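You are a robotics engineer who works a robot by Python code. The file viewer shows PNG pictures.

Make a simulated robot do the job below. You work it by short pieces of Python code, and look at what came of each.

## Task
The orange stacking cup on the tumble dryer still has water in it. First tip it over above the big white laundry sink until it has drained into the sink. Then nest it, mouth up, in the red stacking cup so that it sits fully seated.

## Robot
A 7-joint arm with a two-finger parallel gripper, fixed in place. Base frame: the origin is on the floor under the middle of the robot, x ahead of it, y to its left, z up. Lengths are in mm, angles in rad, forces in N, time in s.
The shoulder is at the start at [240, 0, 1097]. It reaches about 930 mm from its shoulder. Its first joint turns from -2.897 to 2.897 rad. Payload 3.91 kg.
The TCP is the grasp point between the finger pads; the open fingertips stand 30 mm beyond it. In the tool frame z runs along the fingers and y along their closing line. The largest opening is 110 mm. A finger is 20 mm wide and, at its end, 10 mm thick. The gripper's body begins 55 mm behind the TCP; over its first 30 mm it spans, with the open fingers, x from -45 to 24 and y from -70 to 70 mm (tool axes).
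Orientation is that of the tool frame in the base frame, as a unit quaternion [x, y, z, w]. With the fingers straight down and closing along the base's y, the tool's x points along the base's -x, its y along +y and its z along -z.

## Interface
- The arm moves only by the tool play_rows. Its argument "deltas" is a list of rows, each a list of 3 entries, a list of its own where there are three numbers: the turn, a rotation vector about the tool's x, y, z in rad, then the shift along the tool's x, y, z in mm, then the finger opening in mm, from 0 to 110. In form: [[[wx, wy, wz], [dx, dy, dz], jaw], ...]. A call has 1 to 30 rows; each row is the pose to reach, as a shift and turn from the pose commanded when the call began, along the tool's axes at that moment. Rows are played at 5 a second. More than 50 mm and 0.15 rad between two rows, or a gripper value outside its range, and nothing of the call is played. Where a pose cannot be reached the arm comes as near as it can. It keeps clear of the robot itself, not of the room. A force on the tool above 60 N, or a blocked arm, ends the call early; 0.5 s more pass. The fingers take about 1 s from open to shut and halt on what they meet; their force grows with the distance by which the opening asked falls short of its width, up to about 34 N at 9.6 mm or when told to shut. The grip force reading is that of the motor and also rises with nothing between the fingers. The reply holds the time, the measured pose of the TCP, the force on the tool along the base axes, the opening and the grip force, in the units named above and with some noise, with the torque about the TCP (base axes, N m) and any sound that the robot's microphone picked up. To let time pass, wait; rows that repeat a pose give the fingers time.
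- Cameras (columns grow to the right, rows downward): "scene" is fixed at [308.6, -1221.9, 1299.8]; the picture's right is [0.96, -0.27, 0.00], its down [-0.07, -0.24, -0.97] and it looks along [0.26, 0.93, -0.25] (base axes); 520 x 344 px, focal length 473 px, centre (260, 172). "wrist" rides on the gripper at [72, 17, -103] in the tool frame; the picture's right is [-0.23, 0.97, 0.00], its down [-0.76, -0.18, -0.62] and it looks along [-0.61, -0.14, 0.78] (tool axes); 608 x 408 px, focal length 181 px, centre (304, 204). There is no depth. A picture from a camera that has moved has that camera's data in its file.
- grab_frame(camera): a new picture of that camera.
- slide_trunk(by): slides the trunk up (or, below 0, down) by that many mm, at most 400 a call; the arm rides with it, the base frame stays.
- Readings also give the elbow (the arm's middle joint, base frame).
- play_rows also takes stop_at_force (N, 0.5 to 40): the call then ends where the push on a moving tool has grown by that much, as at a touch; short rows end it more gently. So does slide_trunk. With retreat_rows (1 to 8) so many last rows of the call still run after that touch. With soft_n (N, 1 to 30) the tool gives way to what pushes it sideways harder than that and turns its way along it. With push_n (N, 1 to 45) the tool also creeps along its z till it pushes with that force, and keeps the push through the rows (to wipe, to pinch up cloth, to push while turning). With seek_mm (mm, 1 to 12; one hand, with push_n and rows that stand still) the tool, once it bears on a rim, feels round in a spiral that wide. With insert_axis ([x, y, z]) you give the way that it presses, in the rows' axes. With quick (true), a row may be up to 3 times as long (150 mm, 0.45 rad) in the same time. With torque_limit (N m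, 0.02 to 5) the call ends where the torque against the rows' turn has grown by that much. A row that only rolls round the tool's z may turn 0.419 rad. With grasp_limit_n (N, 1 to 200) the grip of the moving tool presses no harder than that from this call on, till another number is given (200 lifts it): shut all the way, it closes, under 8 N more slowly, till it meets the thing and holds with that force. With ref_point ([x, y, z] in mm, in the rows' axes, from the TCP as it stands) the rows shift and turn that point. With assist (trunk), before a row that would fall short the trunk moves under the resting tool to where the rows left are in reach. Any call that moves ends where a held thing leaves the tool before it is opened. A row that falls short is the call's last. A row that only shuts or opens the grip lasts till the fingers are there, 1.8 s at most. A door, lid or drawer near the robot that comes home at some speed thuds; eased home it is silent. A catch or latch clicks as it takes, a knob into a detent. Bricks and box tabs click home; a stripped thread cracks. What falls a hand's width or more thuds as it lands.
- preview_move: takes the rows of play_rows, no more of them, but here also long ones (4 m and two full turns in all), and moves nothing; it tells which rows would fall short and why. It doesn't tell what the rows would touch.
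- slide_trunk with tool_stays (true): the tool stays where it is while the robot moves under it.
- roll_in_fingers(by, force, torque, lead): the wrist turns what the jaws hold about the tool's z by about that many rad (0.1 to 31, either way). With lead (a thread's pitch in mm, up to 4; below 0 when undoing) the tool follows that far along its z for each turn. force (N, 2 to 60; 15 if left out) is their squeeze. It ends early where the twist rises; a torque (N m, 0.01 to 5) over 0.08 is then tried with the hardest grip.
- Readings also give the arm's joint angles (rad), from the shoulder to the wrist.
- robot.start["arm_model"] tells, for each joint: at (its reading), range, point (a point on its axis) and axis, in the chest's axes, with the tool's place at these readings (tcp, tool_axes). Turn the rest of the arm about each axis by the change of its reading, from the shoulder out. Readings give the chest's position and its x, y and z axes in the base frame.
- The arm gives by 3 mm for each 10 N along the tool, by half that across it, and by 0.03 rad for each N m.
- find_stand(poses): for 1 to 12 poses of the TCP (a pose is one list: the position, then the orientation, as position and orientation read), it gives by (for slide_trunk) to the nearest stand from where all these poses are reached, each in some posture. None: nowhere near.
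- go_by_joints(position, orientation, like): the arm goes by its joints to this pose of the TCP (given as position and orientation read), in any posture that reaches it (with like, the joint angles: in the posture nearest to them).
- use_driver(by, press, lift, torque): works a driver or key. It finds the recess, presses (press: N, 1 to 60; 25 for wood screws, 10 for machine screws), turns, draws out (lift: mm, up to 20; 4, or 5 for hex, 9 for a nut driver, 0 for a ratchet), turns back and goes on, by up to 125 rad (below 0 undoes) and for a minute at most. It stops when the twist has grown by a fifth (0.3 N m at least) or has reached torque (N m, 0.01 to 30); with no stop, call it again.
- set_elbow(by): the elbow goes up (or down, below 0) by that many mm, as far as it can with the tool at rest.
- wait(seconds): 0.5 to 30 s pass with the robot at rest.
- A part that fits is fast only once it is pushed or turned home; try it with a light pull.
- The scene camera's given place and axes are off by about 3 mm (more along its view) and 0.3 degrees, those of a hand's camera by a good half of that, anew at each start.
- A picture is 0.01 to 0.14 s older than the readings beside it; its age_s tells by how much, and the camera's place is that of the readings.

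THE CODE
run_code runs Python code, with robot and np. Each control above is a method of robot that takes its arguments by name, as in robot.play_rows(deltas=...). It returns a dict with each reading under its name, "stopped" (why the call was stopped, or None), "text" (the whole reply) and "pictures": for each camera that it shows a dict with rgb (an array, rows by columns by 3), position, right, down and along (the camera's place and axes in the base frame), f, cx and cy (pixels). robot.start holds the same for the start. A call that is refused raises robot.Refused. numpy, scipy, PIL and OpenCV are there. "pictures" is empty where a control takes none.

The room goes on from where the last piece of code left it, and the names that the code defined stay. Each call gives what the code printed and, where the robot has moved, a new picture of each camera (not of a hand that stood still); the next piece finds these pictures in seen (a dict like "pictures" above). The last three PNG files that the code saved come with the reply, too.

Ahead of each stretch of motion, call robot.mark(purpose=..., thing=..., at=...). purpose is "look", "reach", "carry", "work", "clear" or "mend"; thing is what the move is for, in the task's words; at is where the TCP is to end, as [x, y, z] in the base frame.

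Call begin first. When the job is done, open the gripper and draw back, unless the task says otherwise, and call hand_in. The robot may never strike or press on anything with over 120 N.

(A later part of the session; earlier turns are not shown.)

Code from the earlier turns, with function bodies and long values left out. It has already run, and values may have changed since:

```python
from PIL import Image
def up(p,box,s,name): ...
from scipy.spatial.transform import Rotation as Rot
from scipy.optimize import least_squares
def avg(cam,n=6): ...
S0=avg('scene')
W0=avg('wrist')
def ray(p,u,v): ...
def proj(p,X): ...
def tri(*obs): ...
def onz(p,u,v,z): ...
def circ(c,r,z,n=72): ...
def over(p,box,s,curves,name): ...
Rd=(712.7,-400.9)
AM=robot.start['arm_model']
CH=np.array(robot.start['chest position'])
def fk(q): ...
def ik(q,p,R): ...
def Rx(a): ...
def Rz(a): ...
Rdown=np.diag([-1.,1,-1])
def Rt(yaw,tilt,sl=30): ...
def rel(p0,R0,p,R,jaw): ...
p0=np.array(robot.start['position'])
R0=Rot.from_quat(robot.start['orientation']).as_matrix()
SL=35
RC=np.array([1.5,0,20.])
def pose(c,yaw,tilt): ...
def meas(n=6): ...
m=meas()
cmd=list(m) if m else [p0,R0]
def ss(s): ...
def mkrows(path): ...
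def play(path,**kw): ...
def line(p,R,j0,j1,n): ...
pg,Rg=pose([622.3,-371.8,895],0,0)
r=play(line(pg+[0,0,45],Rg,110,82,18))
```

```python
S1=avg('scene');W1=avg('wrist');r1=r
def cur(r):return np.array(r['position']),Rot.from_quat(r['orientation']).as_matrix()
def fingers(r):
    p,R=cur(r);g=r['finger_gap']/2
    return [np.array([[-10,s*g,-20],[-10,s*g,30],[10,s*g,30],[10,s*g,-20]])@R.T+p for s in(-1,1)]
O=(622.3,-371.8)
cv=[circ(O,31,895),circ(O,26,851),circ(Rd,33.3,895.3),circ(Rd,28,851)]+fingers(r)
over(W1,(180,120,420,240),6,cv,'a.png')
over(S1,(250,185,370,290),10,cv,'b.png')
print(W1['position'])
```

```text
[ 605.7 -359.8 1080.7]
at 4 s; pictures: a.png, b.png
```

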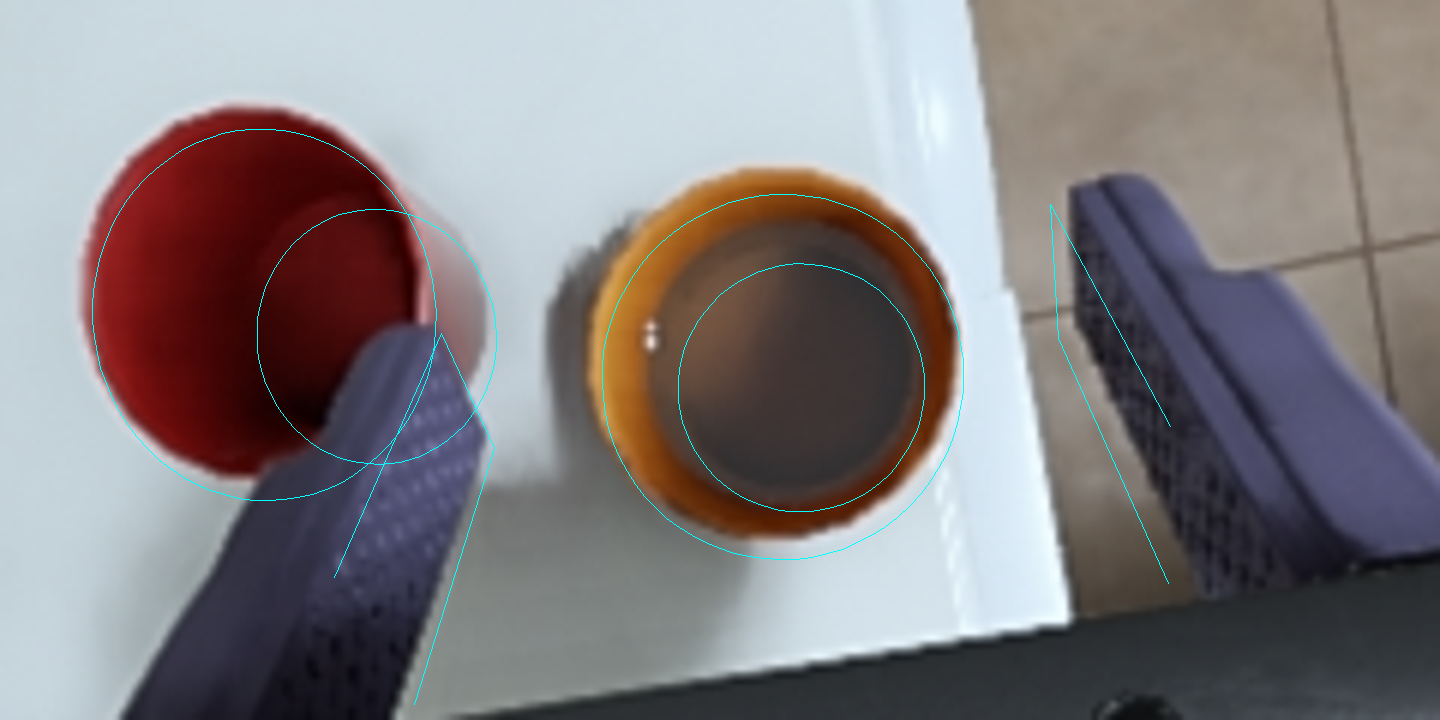

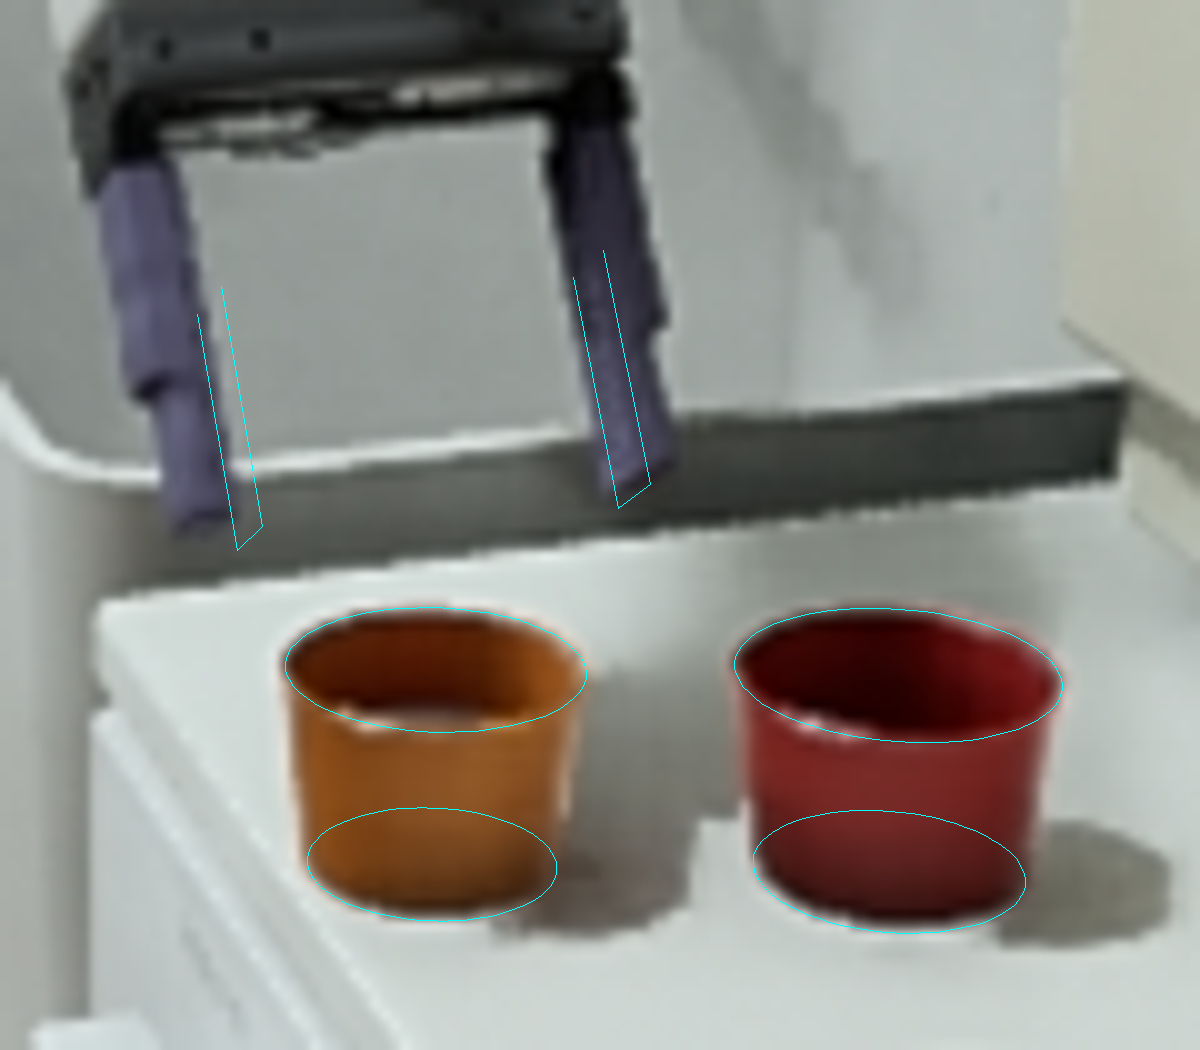

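```python
from scipy.ndimage import map_coordinates
from scipy.spatial import ConvexHull
def sil(p,c,rt,zt,rb,zb):
    q=np.vstack([proj(p,circ(c,rt,zt,90)[:-1]),proj(p,circ(c,rb,zb,90)[:-1])])
    h=ConvexHull(q);return q,h.vertices
def edges(p,curve,keep,w=2.5):
    q=proj(p,curve);c=q.mean(0);out=[]
    for i in keep:
        t=q[(i+1)%len(q)]-q[i-1];n=np.array([t[1],-t[0]]);n/=np.linalg.norm(n)
        if n@(q[i]-c)<0:n=-n
        s=np.linspace(-w,w,51);xy=q[i]+s[:,None]*n
        g=map_coordinates(p['rgb']@[.3,.59,.11],[xy[:,1]-.5,xy[:,0]-.5],order=3)
        d=np.gradient(g,s);k=np.argmax(d)
        if 3<k<47 and d[k]>25: out.append(xy[k])
    return np.array(out).reshape(-1,2)
obs=[]
def addcup(name,p,ci,c,rt,rb,base=True,mask=None):
    q,v=sil(p,c,rt,895,rb,851.5)
    for lvl,(rr,zz,keep) in enumerate([(rt,895,[i for i in v if i<90]),(rb,851.5,[i-90 for i in v if i>=90])]):
        if lvl and not base:continue
        e=edges(p,circ(c,rr,zz,90)[:-1],keep)
        if mask is not None:e=e[mask(e)]
        if len(e)>3:obs.append((name,ci,lvl,e))
addcup('S',S1,0,(621.4,-371.8),31,26);addcup('S',S1,1,Rd,33.3,28)
addcup('W0',W0,0,O,31,26,False);addcup('W0',W0,1,Rd,33.3,28)
o1=onz(W1,180+773/6,120+353/6,895);r1c=onz(W1,180+254/6,120+290/6,895);print(o1,r1c)
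addcup('W1',W1,0,o1,31.3,26,False,lambda e:e[:,0]>287);addcup('W1',W1,1,r1c,33.4,28,False,lambda e:~((e[:,0]>220)&(e[:,1]>170)))
cams={'S':S1,'W0':W0,'W1':W1}
def adj(p,x):
    B=np.array([p['right'],p['down'],p['along']]).T
    B2=B@Rot.from_rotvec(x[3:]).as_matrix()
    q=dict(p);q['position']=p['position']+B@x[:3];q['right'],q['down'],q['along']=B2.T;return q
fo=[('W1',r1,10,-1,0,(180+437/6,120+327/6)),('W1',r1,-10,-1,0,(180+487/6,120+437/6)),('W1',r1,10,1,0,(180+1068/6,120+188/6)),('W1',r1,-10,1,0,(180+1074/6,120+325/6)),
('W0',robot.start,10,-1,0,(180+398/7,110+472/7)),('W0',robot.start,-10,-1,0,(180+467/7,110+598/7)),('W0',robot.start,10,1,0,(304+365/5,20+637/5)),('W0',robot.start,-10,1,0,(304+363/5,20+745/5)),
('S',r1,-10,1,0,(250+22.2,185+53.3)),('S',r1,-10,-1,0,(250+60.3,185+49.7)),('S',robot.start,0,1,0,(200+443/8,140+135/8)),('S',robot.start,0,-1,10,(200+580/8,140+250/8))]
def res(x,tipsd=0.5,show=False):
    C={k:adj(p,x[:6] if k=='S' else x[6:12]) for k,p in cams.items()};out=[]
    for name,ci,lvl,e in obs:
        cx,cy,rt,rb,zt=x[12+5*ci:17+5*ci]
        q=proj(C[name],circ((cx,cy),rb if lvl else rt,x[22] if lvl else zt,360))
        k=np.argmin(((e[:,None]-q[None,:-1])**2).sum(-1),1);t=q[k+1]-q[k];t/=np.linalg.norm(t,axis=1)[:,None]
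        d=(e-q[k])[:,0]*t[:,1]-(e-q[k])[:,1]*t[:,0]
        if show:print(name,ci,lvl,len(e),d.mean().round(2),d.std().round(2))
        out+=list(d/0.3*np.sqrt(6/len(e)))
    for name,rr,fx,s,ex,uv in fo:
        p,R=cur(rr);X=p+R@[fx,s*(rr['finger_gap']/2+ex+x[24]),x[23]]
        d=proj(C[name],X)-uv;out+=list(d/0.6)
        if show:print(name,d.round(1))
    out+=list(x[:6]/[3,3,5,.005,.005,.005])+list(x[6:12]/[1.7,1.7,3,.003,.003,.003])+[(x[23]-30)/tipsd,x[24]/0.7]
    return np.array(out)
x0=np.r_[np.zeros(12),623,-374,31,26,895,714,-403,33.3,28,895,851,30,0]
for sd in(3,0.5):
    sol=least_squares(res,x0,args=(sd,),x_scale=np.r_[[1,1,1,.002,.002,.002]*2,np.ones(13)]);X=sol.x
    print(sol.cost,X[:12].round(3),X[12:].round(1))
res(X,show=True);
```

```text
[ 622.5 -376.4  895. ] [ 713.1 -406.   895. ]
28.921778452762407 [ 1.823e+00  2.630e-01  1.180e+00 -0.000e+00  2.000e-03  3.000e-03
 -1.200e-02  2.033e+00  1.827e+00  1.000e-03 -4.000e-03 -0.000e+00] [ 6.242e+02 -3.740e+02  3.110e+01  2.530e+01  8.951e+02  7.151e+02
 -4.033e+02  3.300e+01  2.710e+01  8.947e+02  8.516e+02  2.810e+01
  8.000e-01]
30.699443111285774 [ 1.756e+00  7.670e-01  9.470e-01 -1.000e-03  2.000e-03  2.000e-03
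  3.390e-01  9.770e-01  3.005e+00 -1.000e-03 -6.000e-03 -1.000e-03] [ 6.243e+02 -3.747e+02  3.110e+01  2.530e+01  8.939e+02  7.153e+02
 -4.040e+02  3.300e+01  2.700e+01  8.936e+02  8.504e+02  2.950e+01
  8.000e-01]
S 0 0 48 0.09 0.27
S 0 1 36 0.0 0.12
S 1 0 49 -0.01 0.24
S 1 1 43 -0.03 0.15
W0 0 0 56 0.14 0.35
W0 1 0 55 0.05 0.2
W0 1 1 37 0.03 0.14
W1 0 0 65 -0.11 0.22
W1 1 0 55 -0.02 0.15
W1 [-0.4 -0.3]
W1 [0.4 0.9]
W1 [0.2 0.1]
W1 [0.4 0.4]
W0 [ 0.4 -1.2]
W0 [ 0.7 -0. ]
W0 [-0.2 -1.3]
W0 [-0.2  1. ]
S [-0.7  0.7]
S [ 0.  -0.1]
S [0.1 0.2]
S [ 0.5 -0.1]
at 4 s; pictures: none, as the robot has not moved
```

```python
OC=np.array([624.3,-374.6,894.0]);RD=np.array([715.3,-403.9,893.8])
pg,Rg=pose(OC,0,0)
robot.mark(purpose='reach',thing='orange stacking cup',at=pg.tolist())
r=play(line(pg,Rg,82,78,6)+[(pg,Rg,0)],grasp_limit_n=18)
r2=r;S2=avg('scene');W2=avg('wrist')
aS=lambda p:adj(p,X[:6]);aW=lambda p:adj(p,X[6:12])
def held(r,rc=None):
    p,R=cur(r);rc=RC if rc is None else rc
    Rc=R@Rg.T;c=p+R@rc
    return [circ((0,0),31.1,0)@Rc.T+c,circ((0,0),25.3,-43.5)@Rc.T+c]
red=[circ(RD,33,RD[2]),circ(RD,27,850.4)]
over(aW(W2),(180,100,420,240),5,held(r)+red+fingers(r),'a.png')
over(aS(S2),(250,205,370,290),10,held(r)+red,'b.png')
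```

```text
rows 7 max step 11.1 0.0
time: 6.6
position: [621.9, -362.9, 909.6]
orientation: [0.675, -0.674, 0.212, 0.212]
wrist_force: [-1.0, 0.2, 0.6]
wrist_torque: [0.0, 0.02, 0.0]
finger_gap: 62.9
grasp_force: 15.7
joint angles: [-0.422, 1.473, 1.557, 1.977, 1.642, 1.011, 0.021]
elbow: [582.1, 115.6, 1060.1]
joints allow a turn about the tool's z of: [2.967, -2.967]
trunk travel left (down, up): [-612.0, 71.0]
chest position: [140.4, -0.8, 1097.4]
chest axes: [[1.0, 0.0, 0.0], [0.0, 1.0, 0.0], [0.0, 0.0, 1.0]]
aim [ 624.3 -361.9  909.5] [-0.674  0.674 -0.213 -0.213]
at 7 s; pictures: scene, wrist, a.png, b.png
```

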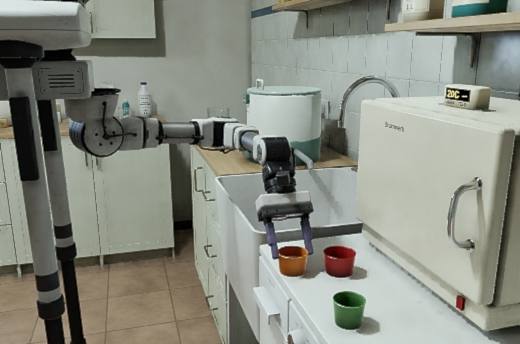

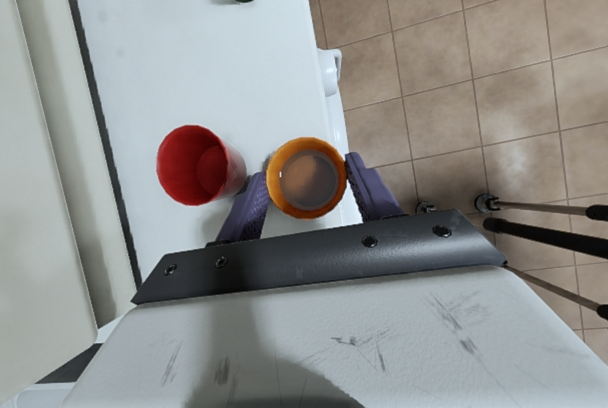

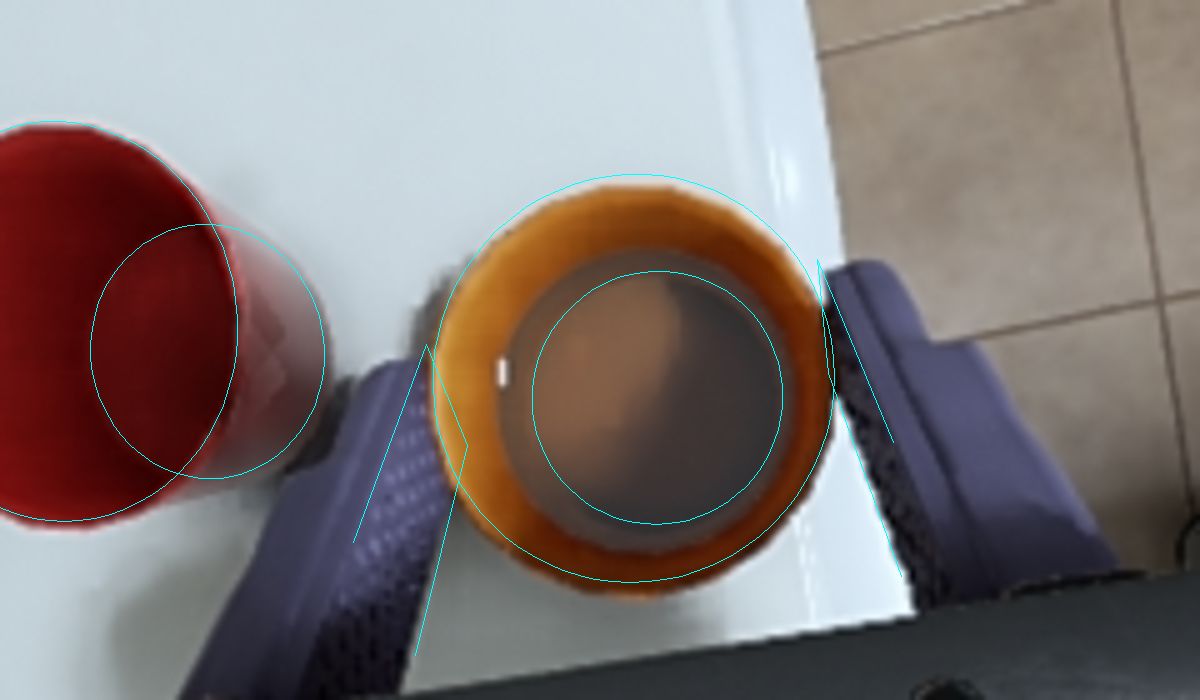

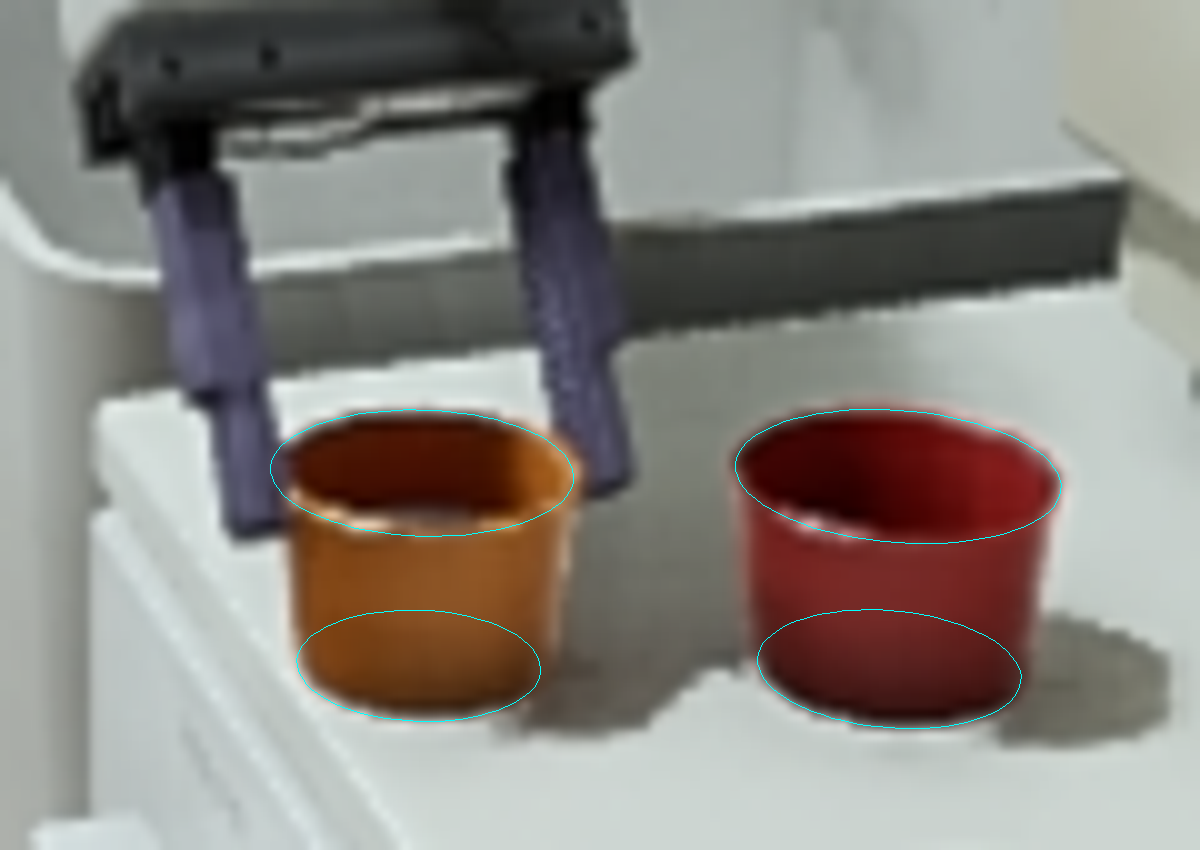

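```python
from math import comb
def bez(P,s):
    P=np.array(P,float);n=len(P)-1
    return sum(comb(n,i)*s**i*(1-s)**(n-i)*P[i] for i in range(n+1))
C1=[730,0,975]
n=16
path=[(*pose(bez([OC,OC+[0,0,115],[675,-220,985],C1],s),-25*ss(s),0),0) for s in ss(np.arange(1,n+1)/n)]
def pourpose(s):return pose(bez([C1,[775,45,972],[800,90,972]],s),-25-12*(1-(1-s)**2),122*s)
print(robot.preview_move(deltas=mkrows(path+[(*pourpose(s),0) for s in np.linspace(.1,1,10)]))['text'])
robot.mark(purpose='carry',thing='orange stacking cup',at=path[-1][0].tolist())
r=play(path)
W3=avg('wrist');RC2=np.array([0,0,18.8])
over(aW(W3),(180,100,420,240),5,held(r,RC2),'a.png')
```

```text
rows 26 max step 46.6 0.217
every row is in reach
rows 16 max step 46.6 0.06
time: 10.3
position: [734.6, 10.8, 990.8]
orientation: [-0.512, 0.804, -0.163, -0.255]
wrist_force: [-0.7, -0.2, -0.5]
wrist_torque: [-0.01, 0.0, 0.01]
finger_gap: 62.9
grasp_force: 15.7
joint angles: [-0.958, 1.436, 1.272, 1.562, 1.094, 1.738, 1.299]
elbow: [474.7, 275.6, 1058.0]
joints allow a turn about the tool's z of: [1.745, -4.712]
trunk travel left (down, up): [-612.0, 71.0]
chest position: [140.5, -0.8, 1097.3]
chest axes: [[1.0, 0.0, -0.0001], [0.0, 1.0, 0.0], [0.0001, 0.0, 1.0]]
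aim [735.4  11.5 990.5] [-0.512  0.804 -0.162 -0.254]
at 10 s; pictures: scene, wrist, a.png
```

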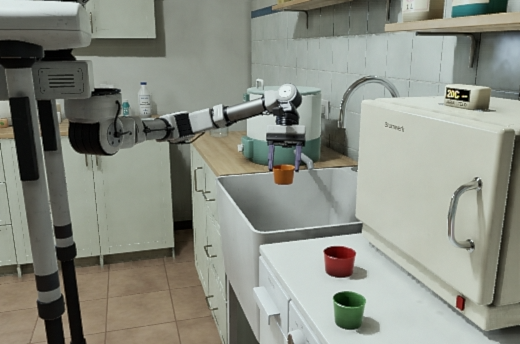

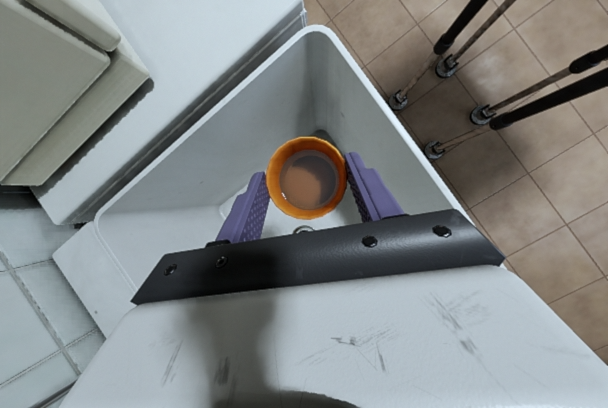

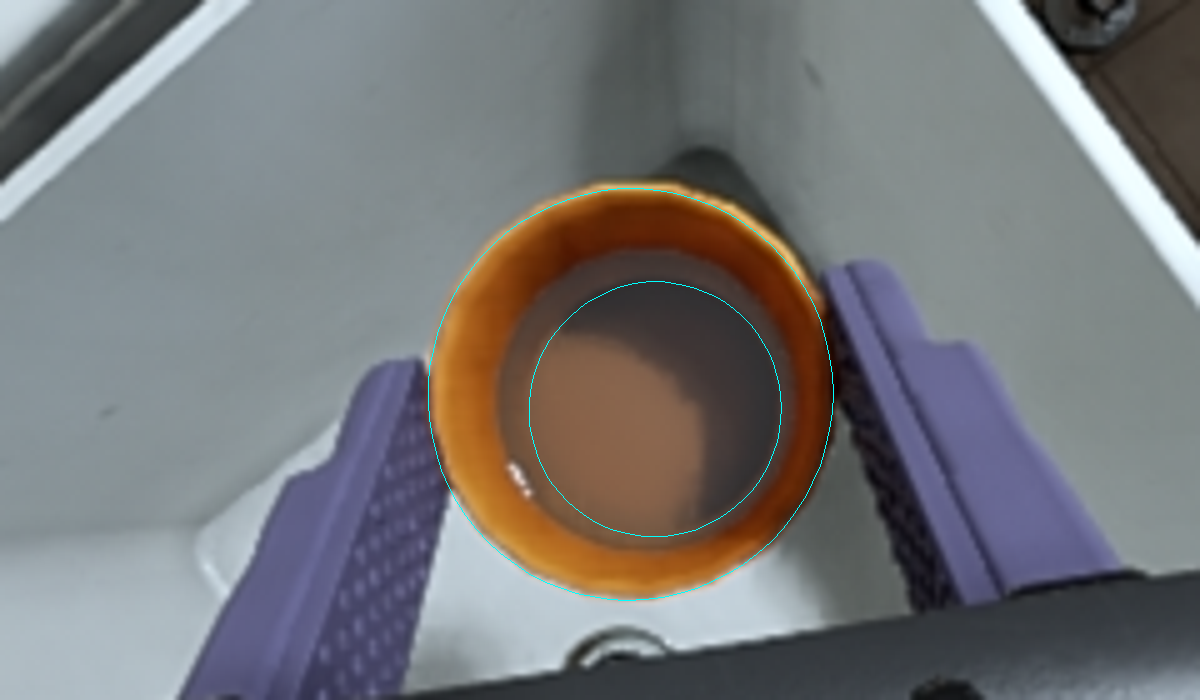

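```python
n=27
path=[(*pourpose(s),0) for s in ss(np.arange(1,n+1)/n)]
print(robot.preview_move(deltas=mkrows(path))['text'])
robot.mark(purpose='work',thing='orange stacking cup, drain it into the laundry sink',at=path[-1][0].tolist())
r=play(path)
if r['stopped'] is None:
    r=robot.wait(seconds=1.5);print(r['text'])
W4=avg('wrist');S4=avg('scene')
over(aW(W4),(180,100,420,240),5,held(r,RC2),'a.png')
over(aS(S4),(220,110,370,250),8,held(r,RC2),'b.png')
```

```text
rows 27 max step 4.4 0.119
every row is in reach
rows 27 max step 4.4 0.119
time: 15.8
position: [787.5, 73.9, 974.3]
orientation: [-0.322, 0.651, 0.306, 0.615]
wrist_force: [0.1, 0.4, -0.4]
wrist_torque: [-0.04, 0.02, 0.0]
finger_gap: 62.8
grasp_force: 15.2
joint angles: [-0.593, 1.943, 2.171, 2.007, 2.555, 1.986, 0.777]
elbow: [540.8, 169.9, 1208.8]
joints allow a turn about the tool's z of: [2.443, -3.84]
trunk travel left (down, up): [-612.0, 71.0]
chest position: [140.5, -0.9, 1097.0]
chest axes: [[1.0, 0.0, -0.0001], [0.0, 1.0, 0.0001], [0.0001, -0.0001, 1.0]]
aim [788.   74.1 974.5] [-0.324  0.649  0.307  0.616]
time: 17.3
position: [787.6, 74.1, 974.7]
orientation: [-0.324, 0.651, 0.307, 0.614]
wrist_force: [0.1, -0.1, -0.7]
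mean force: [-0.07, 0.03, -0.07]
wrist_torque: [-0.01, -0.01, -0.02]
finger_gap: 62.8
grasp_force: 15.5
joint angles: [-0.593, 1.943, 2.171, 2.007, 2.553, 1.984, 0.778]
elbow: [540.5, 169.3, 1209.6]
trunk travel left (down, up): [-612.0, 71.0]
chest position: [140.4, -0.8, 1097.0]
chest axes: [[1.0, 0.0, 0.0], [0.0, 1.0, 0.0], [0.0, 0.0, 1.0]]
at 17 s; pictures: scene, wrist, a.png, b.png
```

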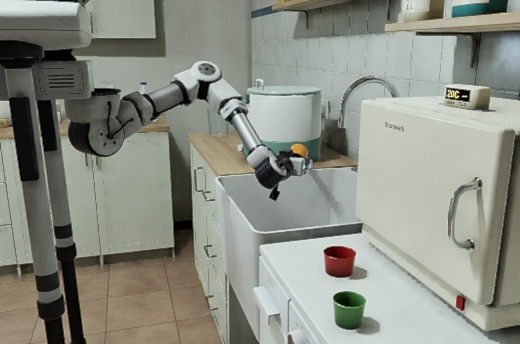

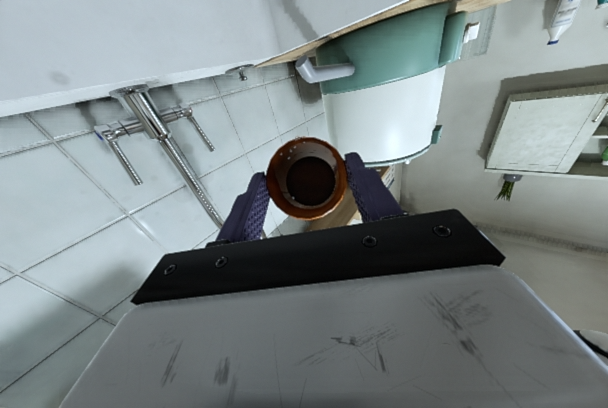

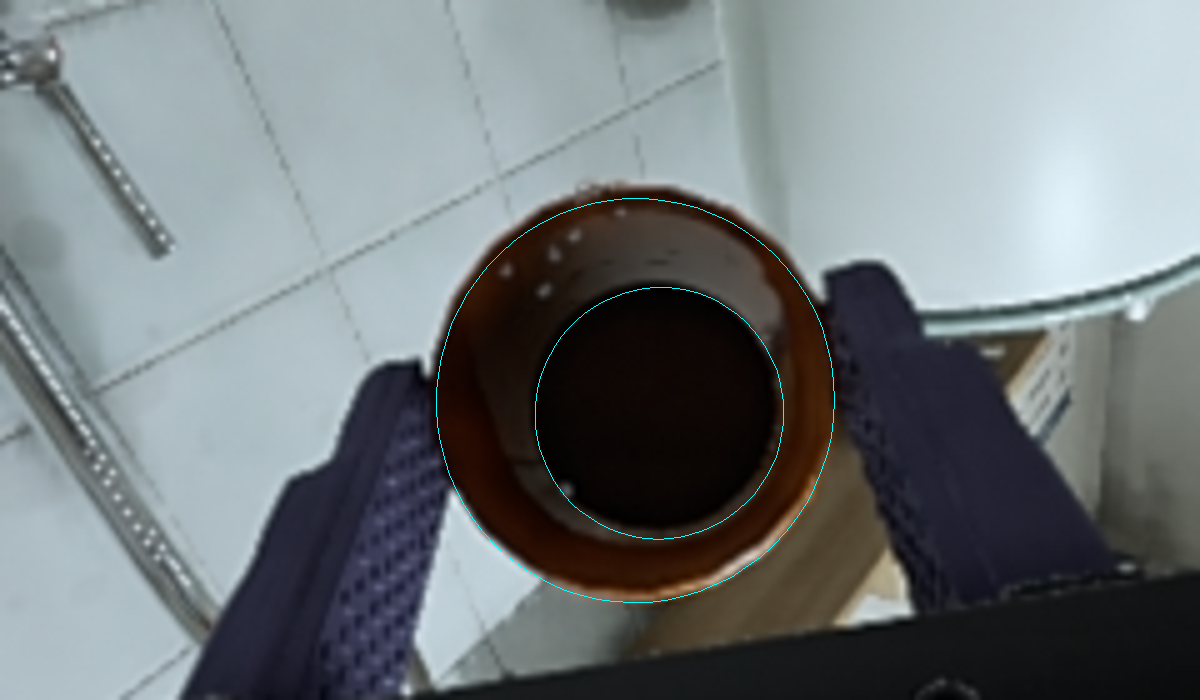

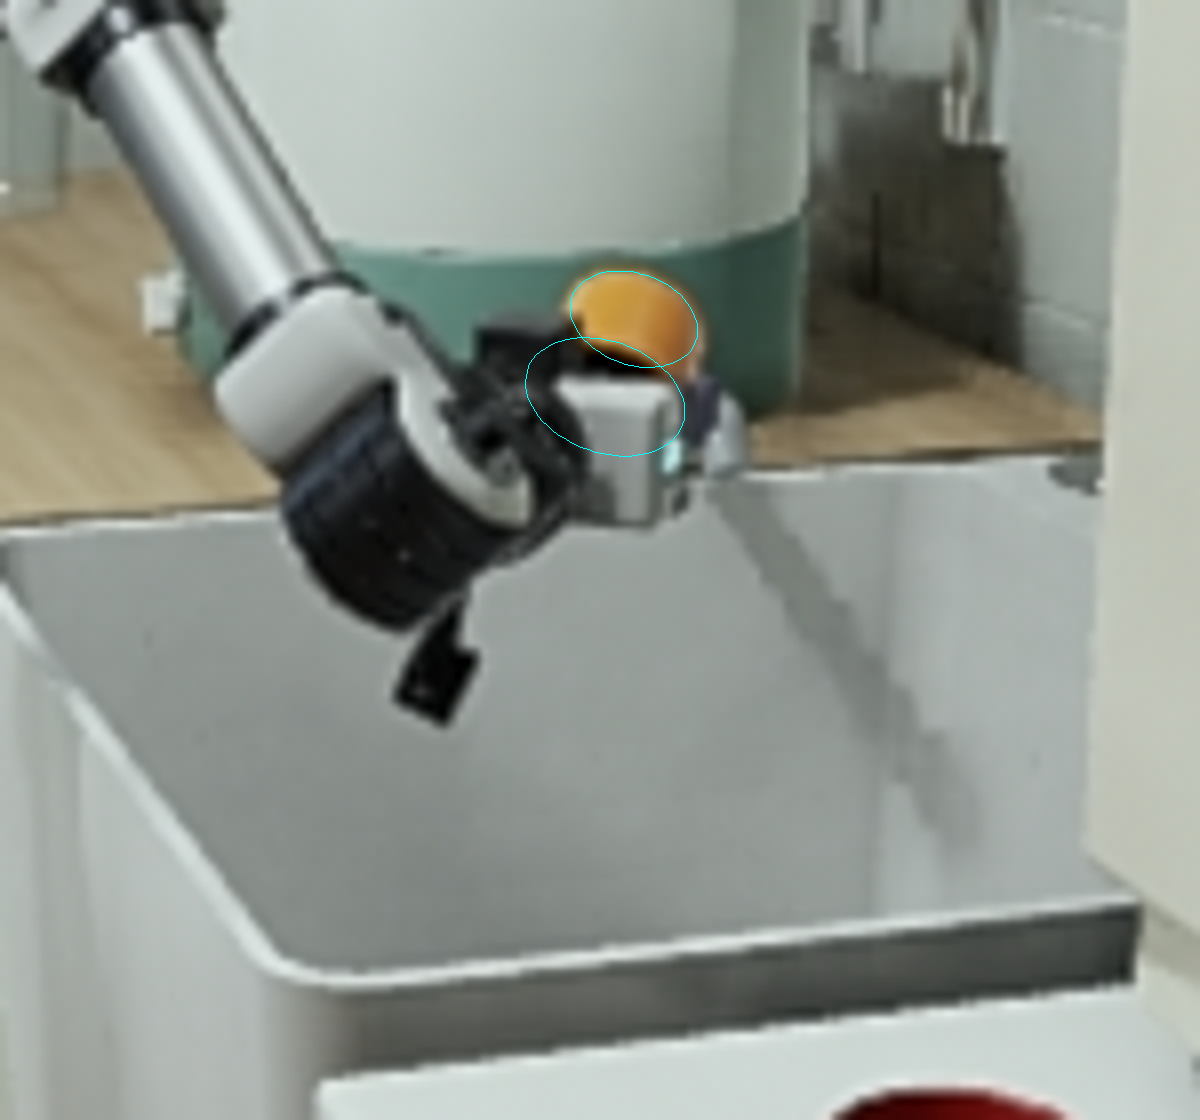

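```python
r=robot.wait(seconds=1.5);print(r['mean force'])
W5=avg('wrist')
ims=[]
for w in (W4,W5):
    a=(np.clip(w['rgb'],0,255)/255)**0.55*255
    ims.append(np.array(Image.fromarray(a.astype(np.uint8)).crop((250,90,365,230)).resize((690,840),Image.BICUBIC)))
Image.fromarray(np.hstack(ims)).save('a.png')
```

```text
[-0.14, 0.06, 0.05]
at 19 s; pictures: scene, wrist, a.png
```

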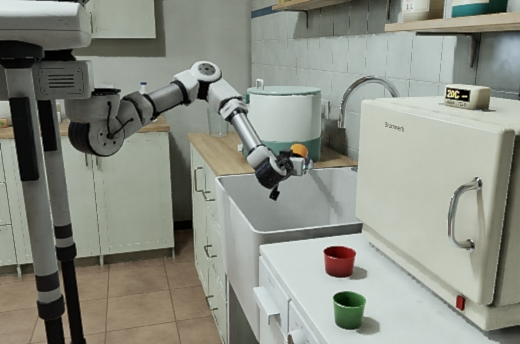

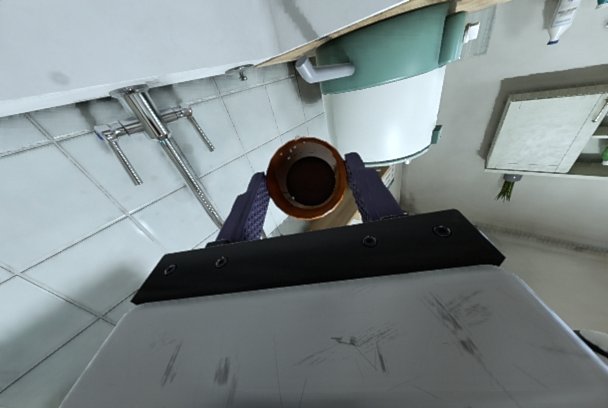

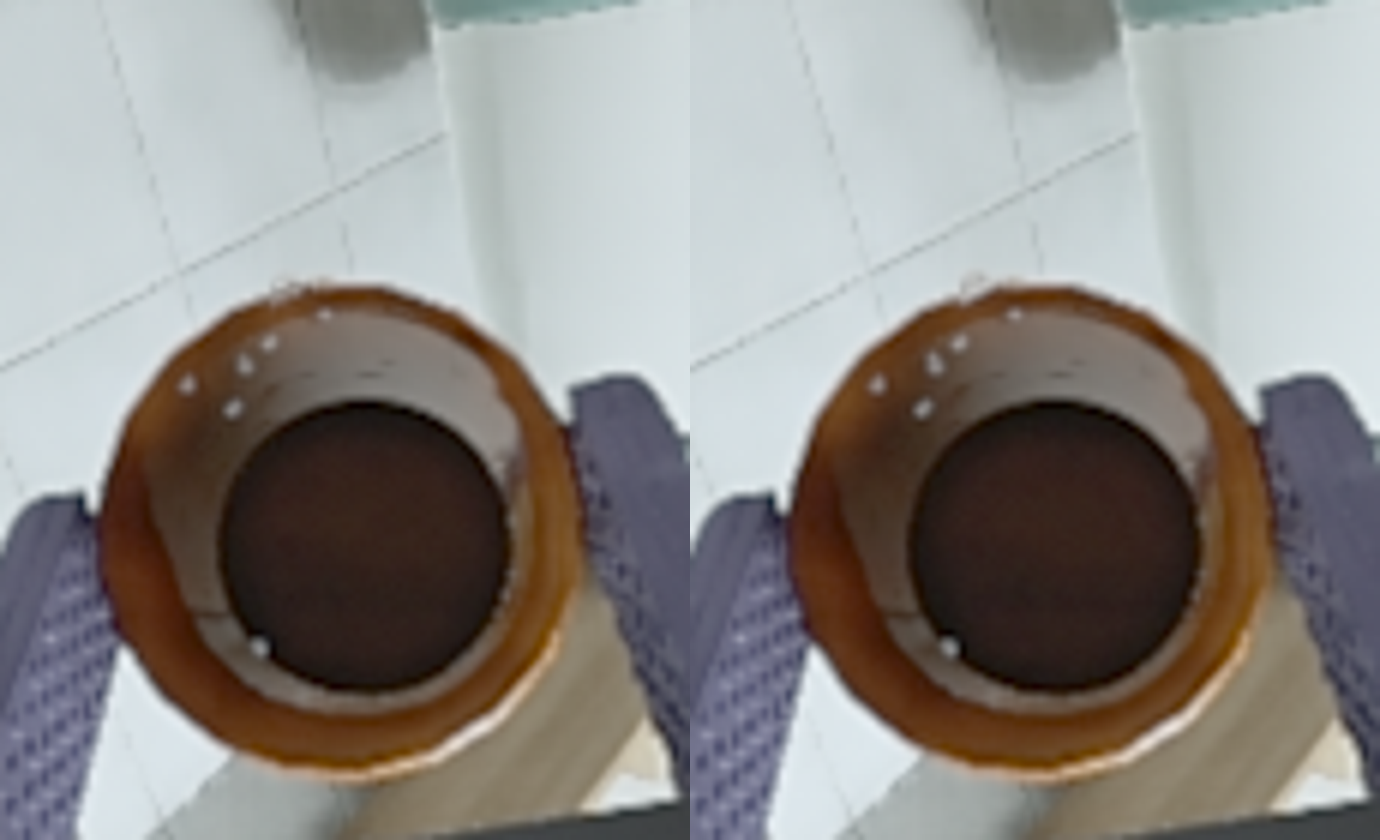

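```python
RC=np.array([0.3,0,18.9])
c0=cmd[0]+cmd[1]@RC;C2=RD+[0,0,57]
def trap(t,a=.25):
    t=np.clip(t,0,1);v=1/(1-a)
    return np.where(t<a,v*t*t/(2*a),np.where(t>1-a,1-v*(1-t)**2/(2*a),v*(t-a/2)))
n=30;path=[]
for i in range(1,n+1):
    t=i/n;s=ss(t**1.35)
    c=bez([c0,[735,10,980],[715,-400,1020],C2],s);tl=122*(1-float(trap(i/21)));yw=-37*(1-ss(min(1,t/0.92)))
    path.append((*pose(c,yw,tl),0))
    if i%2==0:print(i,c.round(),round(tl),round(yw),(path[-1][0]-205*path[-1][1][:,2]).round(),(path[-1][0]+path[-1][1]@[72,17,-103]).round())
pv=robot.preview_move(deltas=mkrows(path))['text'];print(pv)
```

```text
2 [799.  89. 973.] 119 -36 [667. -90. 997.] [709.  -5. 915.]
4 [797.  86. 974.] 110 -35 [ 673.  -91. 1031.] [705. -16. 935.]
6 [793.  79. 974.] 96 -33 [ 688.  -85. 1083.] [702. -31. 971.]
8 [786.  66. 975.] 80 -29 [ 707.  -72. 1133.] [ 703.  -45. 1010.]
10 [776.  43. 977.] 65 -26 [ 728.  -57. 1172.] [ 707.  -60. 1047.]
12 [765.   6. 980.] 49 -22 [ 745.  -45. 1197.] [ 712.  -80. 1081.]
14 [754. -46. 984.] 34 -18 [ 755.  -42. 1208.] [ 716. -107. 1107.]
16 [ 743. -113.  988.] 18 -14 [ 758.  -50. 1202.] [ 718. -141. 1125.]
18 [ 733. -187.  991.] 7 -10 [ 752.  -82. 1187.] [ 715. -189. 1132.]
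20 [ 725. -262.  990.] 1 -7 [ 740. -137. 1175.] [ 709. -251. 1131.]
22 [ 720. -326.  986.] 0 -4 [ 729. -198. 1169.] [ 704. -314. 1127.]
24 [ 717. -371.  977.] 0 -2 [ 721. -243. 1160.] [ 700. -359. 1118.]
26 [ 716. -395.  966.] 0 0 [ 716. -267. 1149.] [ 699. -384. 1107.]
28 [ 715. -403.  955.] 0 0 [ 715. -274. 1139.] [ 698. -392. 1096.]
30 [ 715. -404.  951.] 0 0 [ 715. -275. 1134.] [ 698. -393. 1092.]
rows 30 max step 37.1 0.14
every row is in reach
at 19 s; pictures: scene, wrist
```

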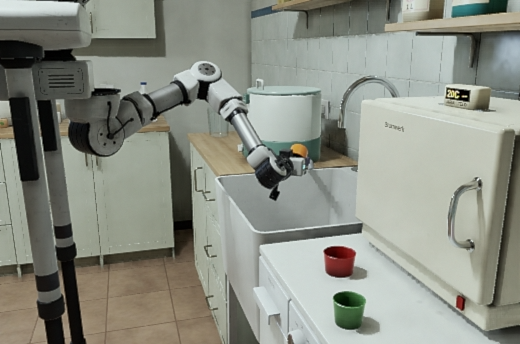

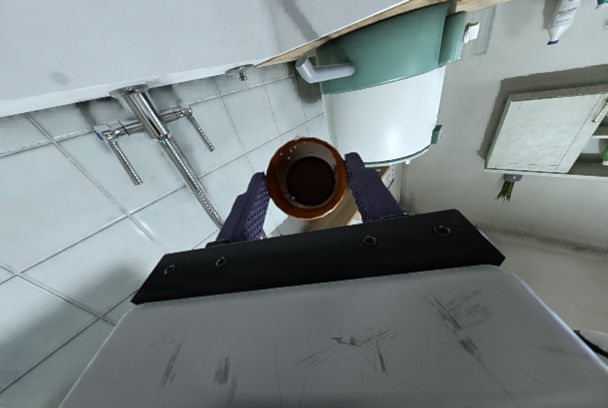

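```python
robot.mark(purpose='carry',thing='orange stacking cup, into the red stacking cup',at=pose(RD+[0,0,16],0,0)[0].tolist())
r=play(path)
S6=avg('scene');W6=avg('wrist')
over(aW(W6),(180,100,420,240),5,held(r)+red[:1],'a.png')
over(aS(S6),(295,195,385,290),11,held(r)+red,'b.png')
up(S6,(295,195,385,290),11,'c.png')
```

```text
rows 30 max step 37.1 0.14
time: 25.0
position: [716.0, -393.9, 966.8]
orientation: [-0.674, 0.675, -0.211, -0.214]
wrist_force: [-0.4, -0.3, -0.3]
wrist_torque: [0.02, 0.0, -0.02]
finger_gap: 62.8
grasp_force: 15.0
joint angles: [-0.265, 1.508, 1.415, 1.604, 1.475, 1.136, 0.262]
elbow: [592.5, 61.9, 1078.7]
joints allow a turn about the tool's z of: [2.618, -3.316]
trunk travel left (down, up): [-612.0, 71.0]
chest position: [140.4, -0.8, 1097.3]
chest axes: [[1.0, 0.0, 0.0], [0.0, 1.0, 0.0], [0.0, 0.0, 1.0]]
aim [ 715.3 -392.8  966.1] [-0.674  0.674 -0.213 -0.213]
at 25 s; pictures: scene, wrist, a.png, b.png, c.png
```

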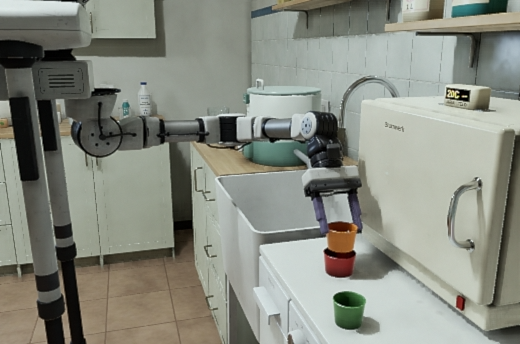

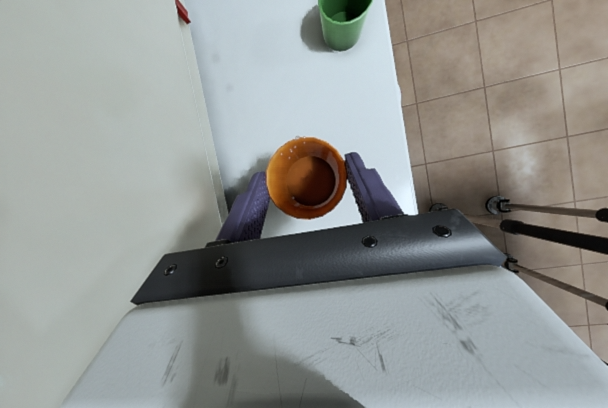

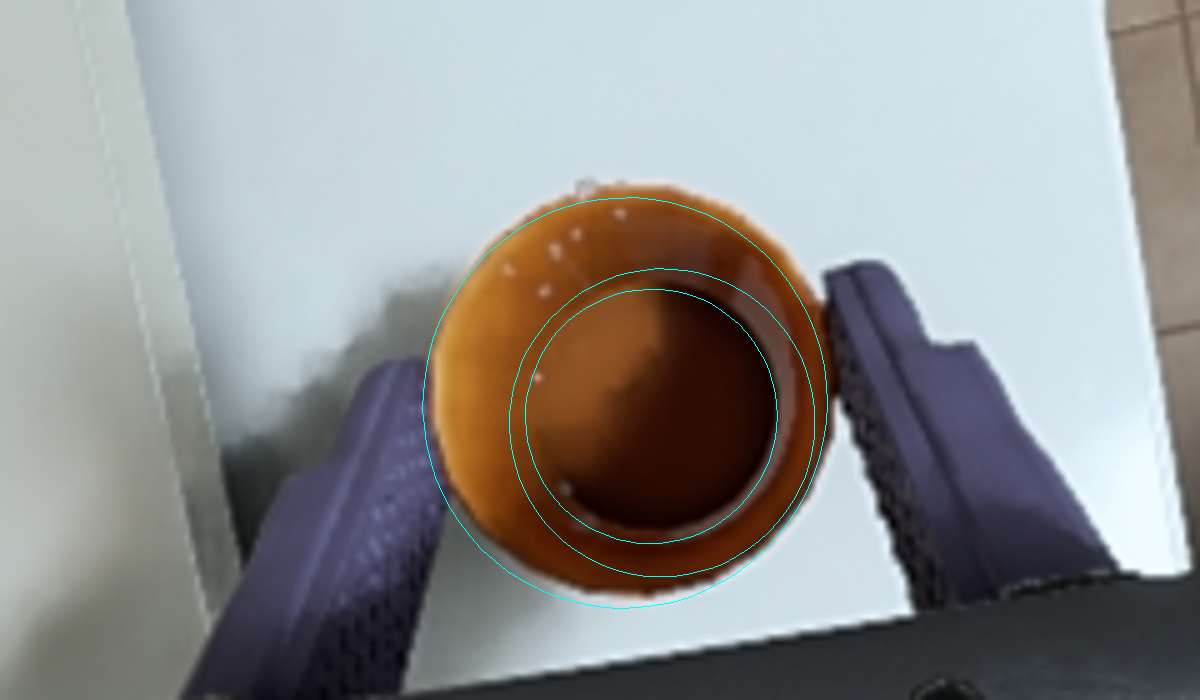

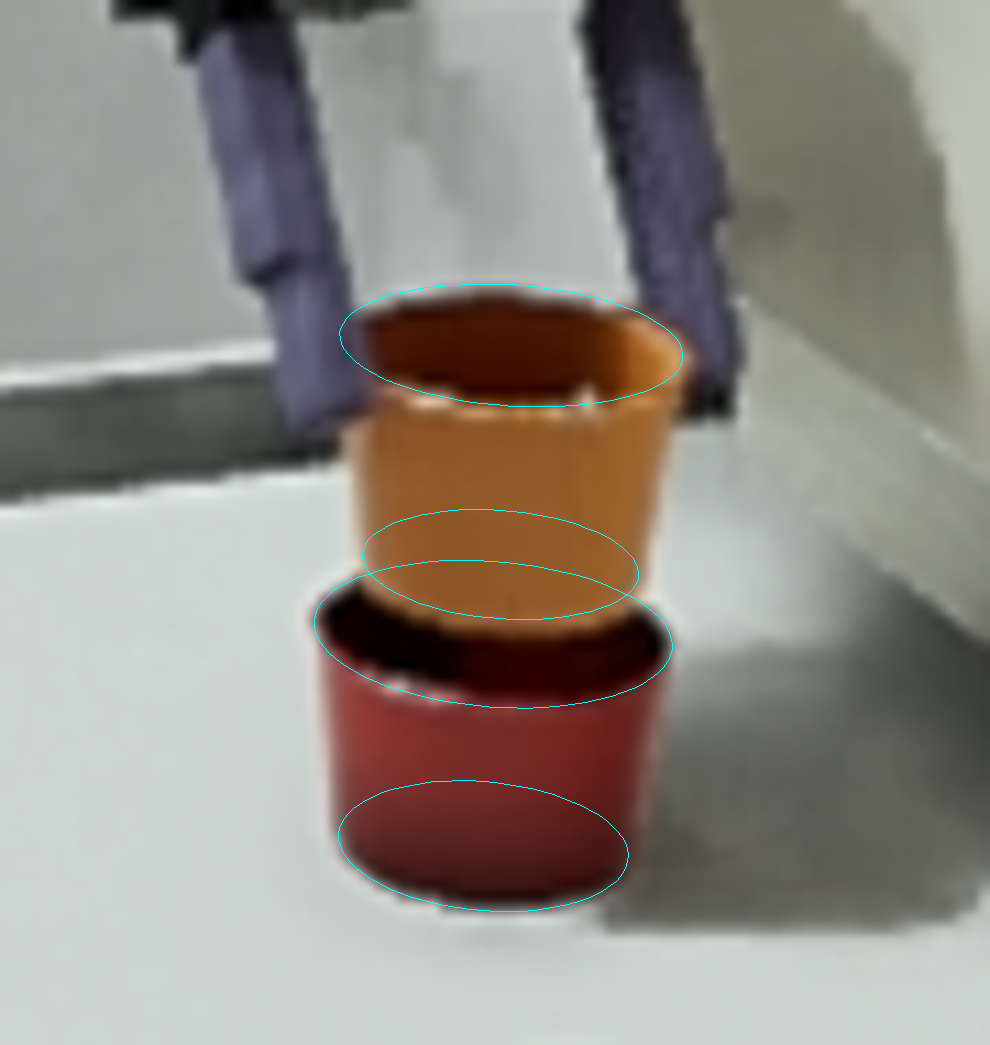

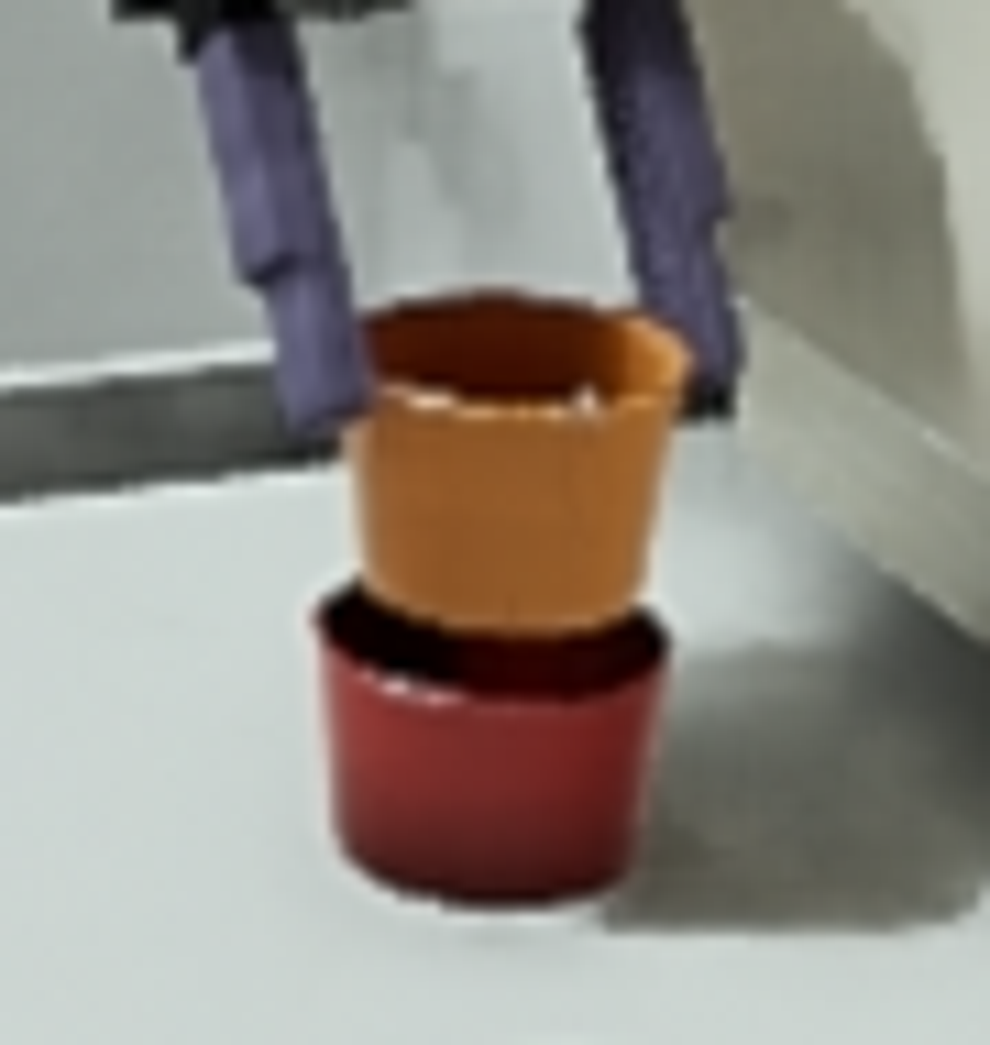

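```python
pt=cmd[0]+[-1.4,1.3,0];pt[2]=925.0
r=play(line(pt,cmd[1],0,0,9),stop_at_force=4)
S7=avg('scene');W7=avg('wrist')
up(W7,(180,100,420,240),5,'a.png')
over(aS(S7),(295,205,385,290),11,red,'b.png')
```

```text
rows 9 max step 6.8 0.0
time: 27.3
position: [715.1, -392.7, 935.6]
orientation: [-0.674, 0.674, -0.212, -0.213]
wrist_force: [-0.6, -0.2, 0.1]
wrist_torque: [-0.04, 0.03, 0.0]
finger_gap: 62.8
grasp_force: 15.5
joint angles: [-0.274, 1.47, 1.454, 1.613, 1.51, 1.1, 0.272]
elbow: [592.7, 64.5, 1063.4]
joints allow a turn about the tool's z of: [2.618, -3.316]
trunk travel left (down, up): [-612.0, 71.0]
chest position: [140.3, -0.7, 1097.3]
chest axes: [[1.0, 0.0, 0.0002], [0.0, 1.0, -0.0001], [-0.0002, 0.0001, 1.0]]
stopped in row 8: the force on the tool changed by as much as was asked; the commanded pose now lies on the row's line, as far along as the tool got
aim [ 713.9 -391.5  925. ] [-0.674  0.674 -0.213 -0.213]
at 27 s; pictures: scene, wrist, a.png, b.png
```

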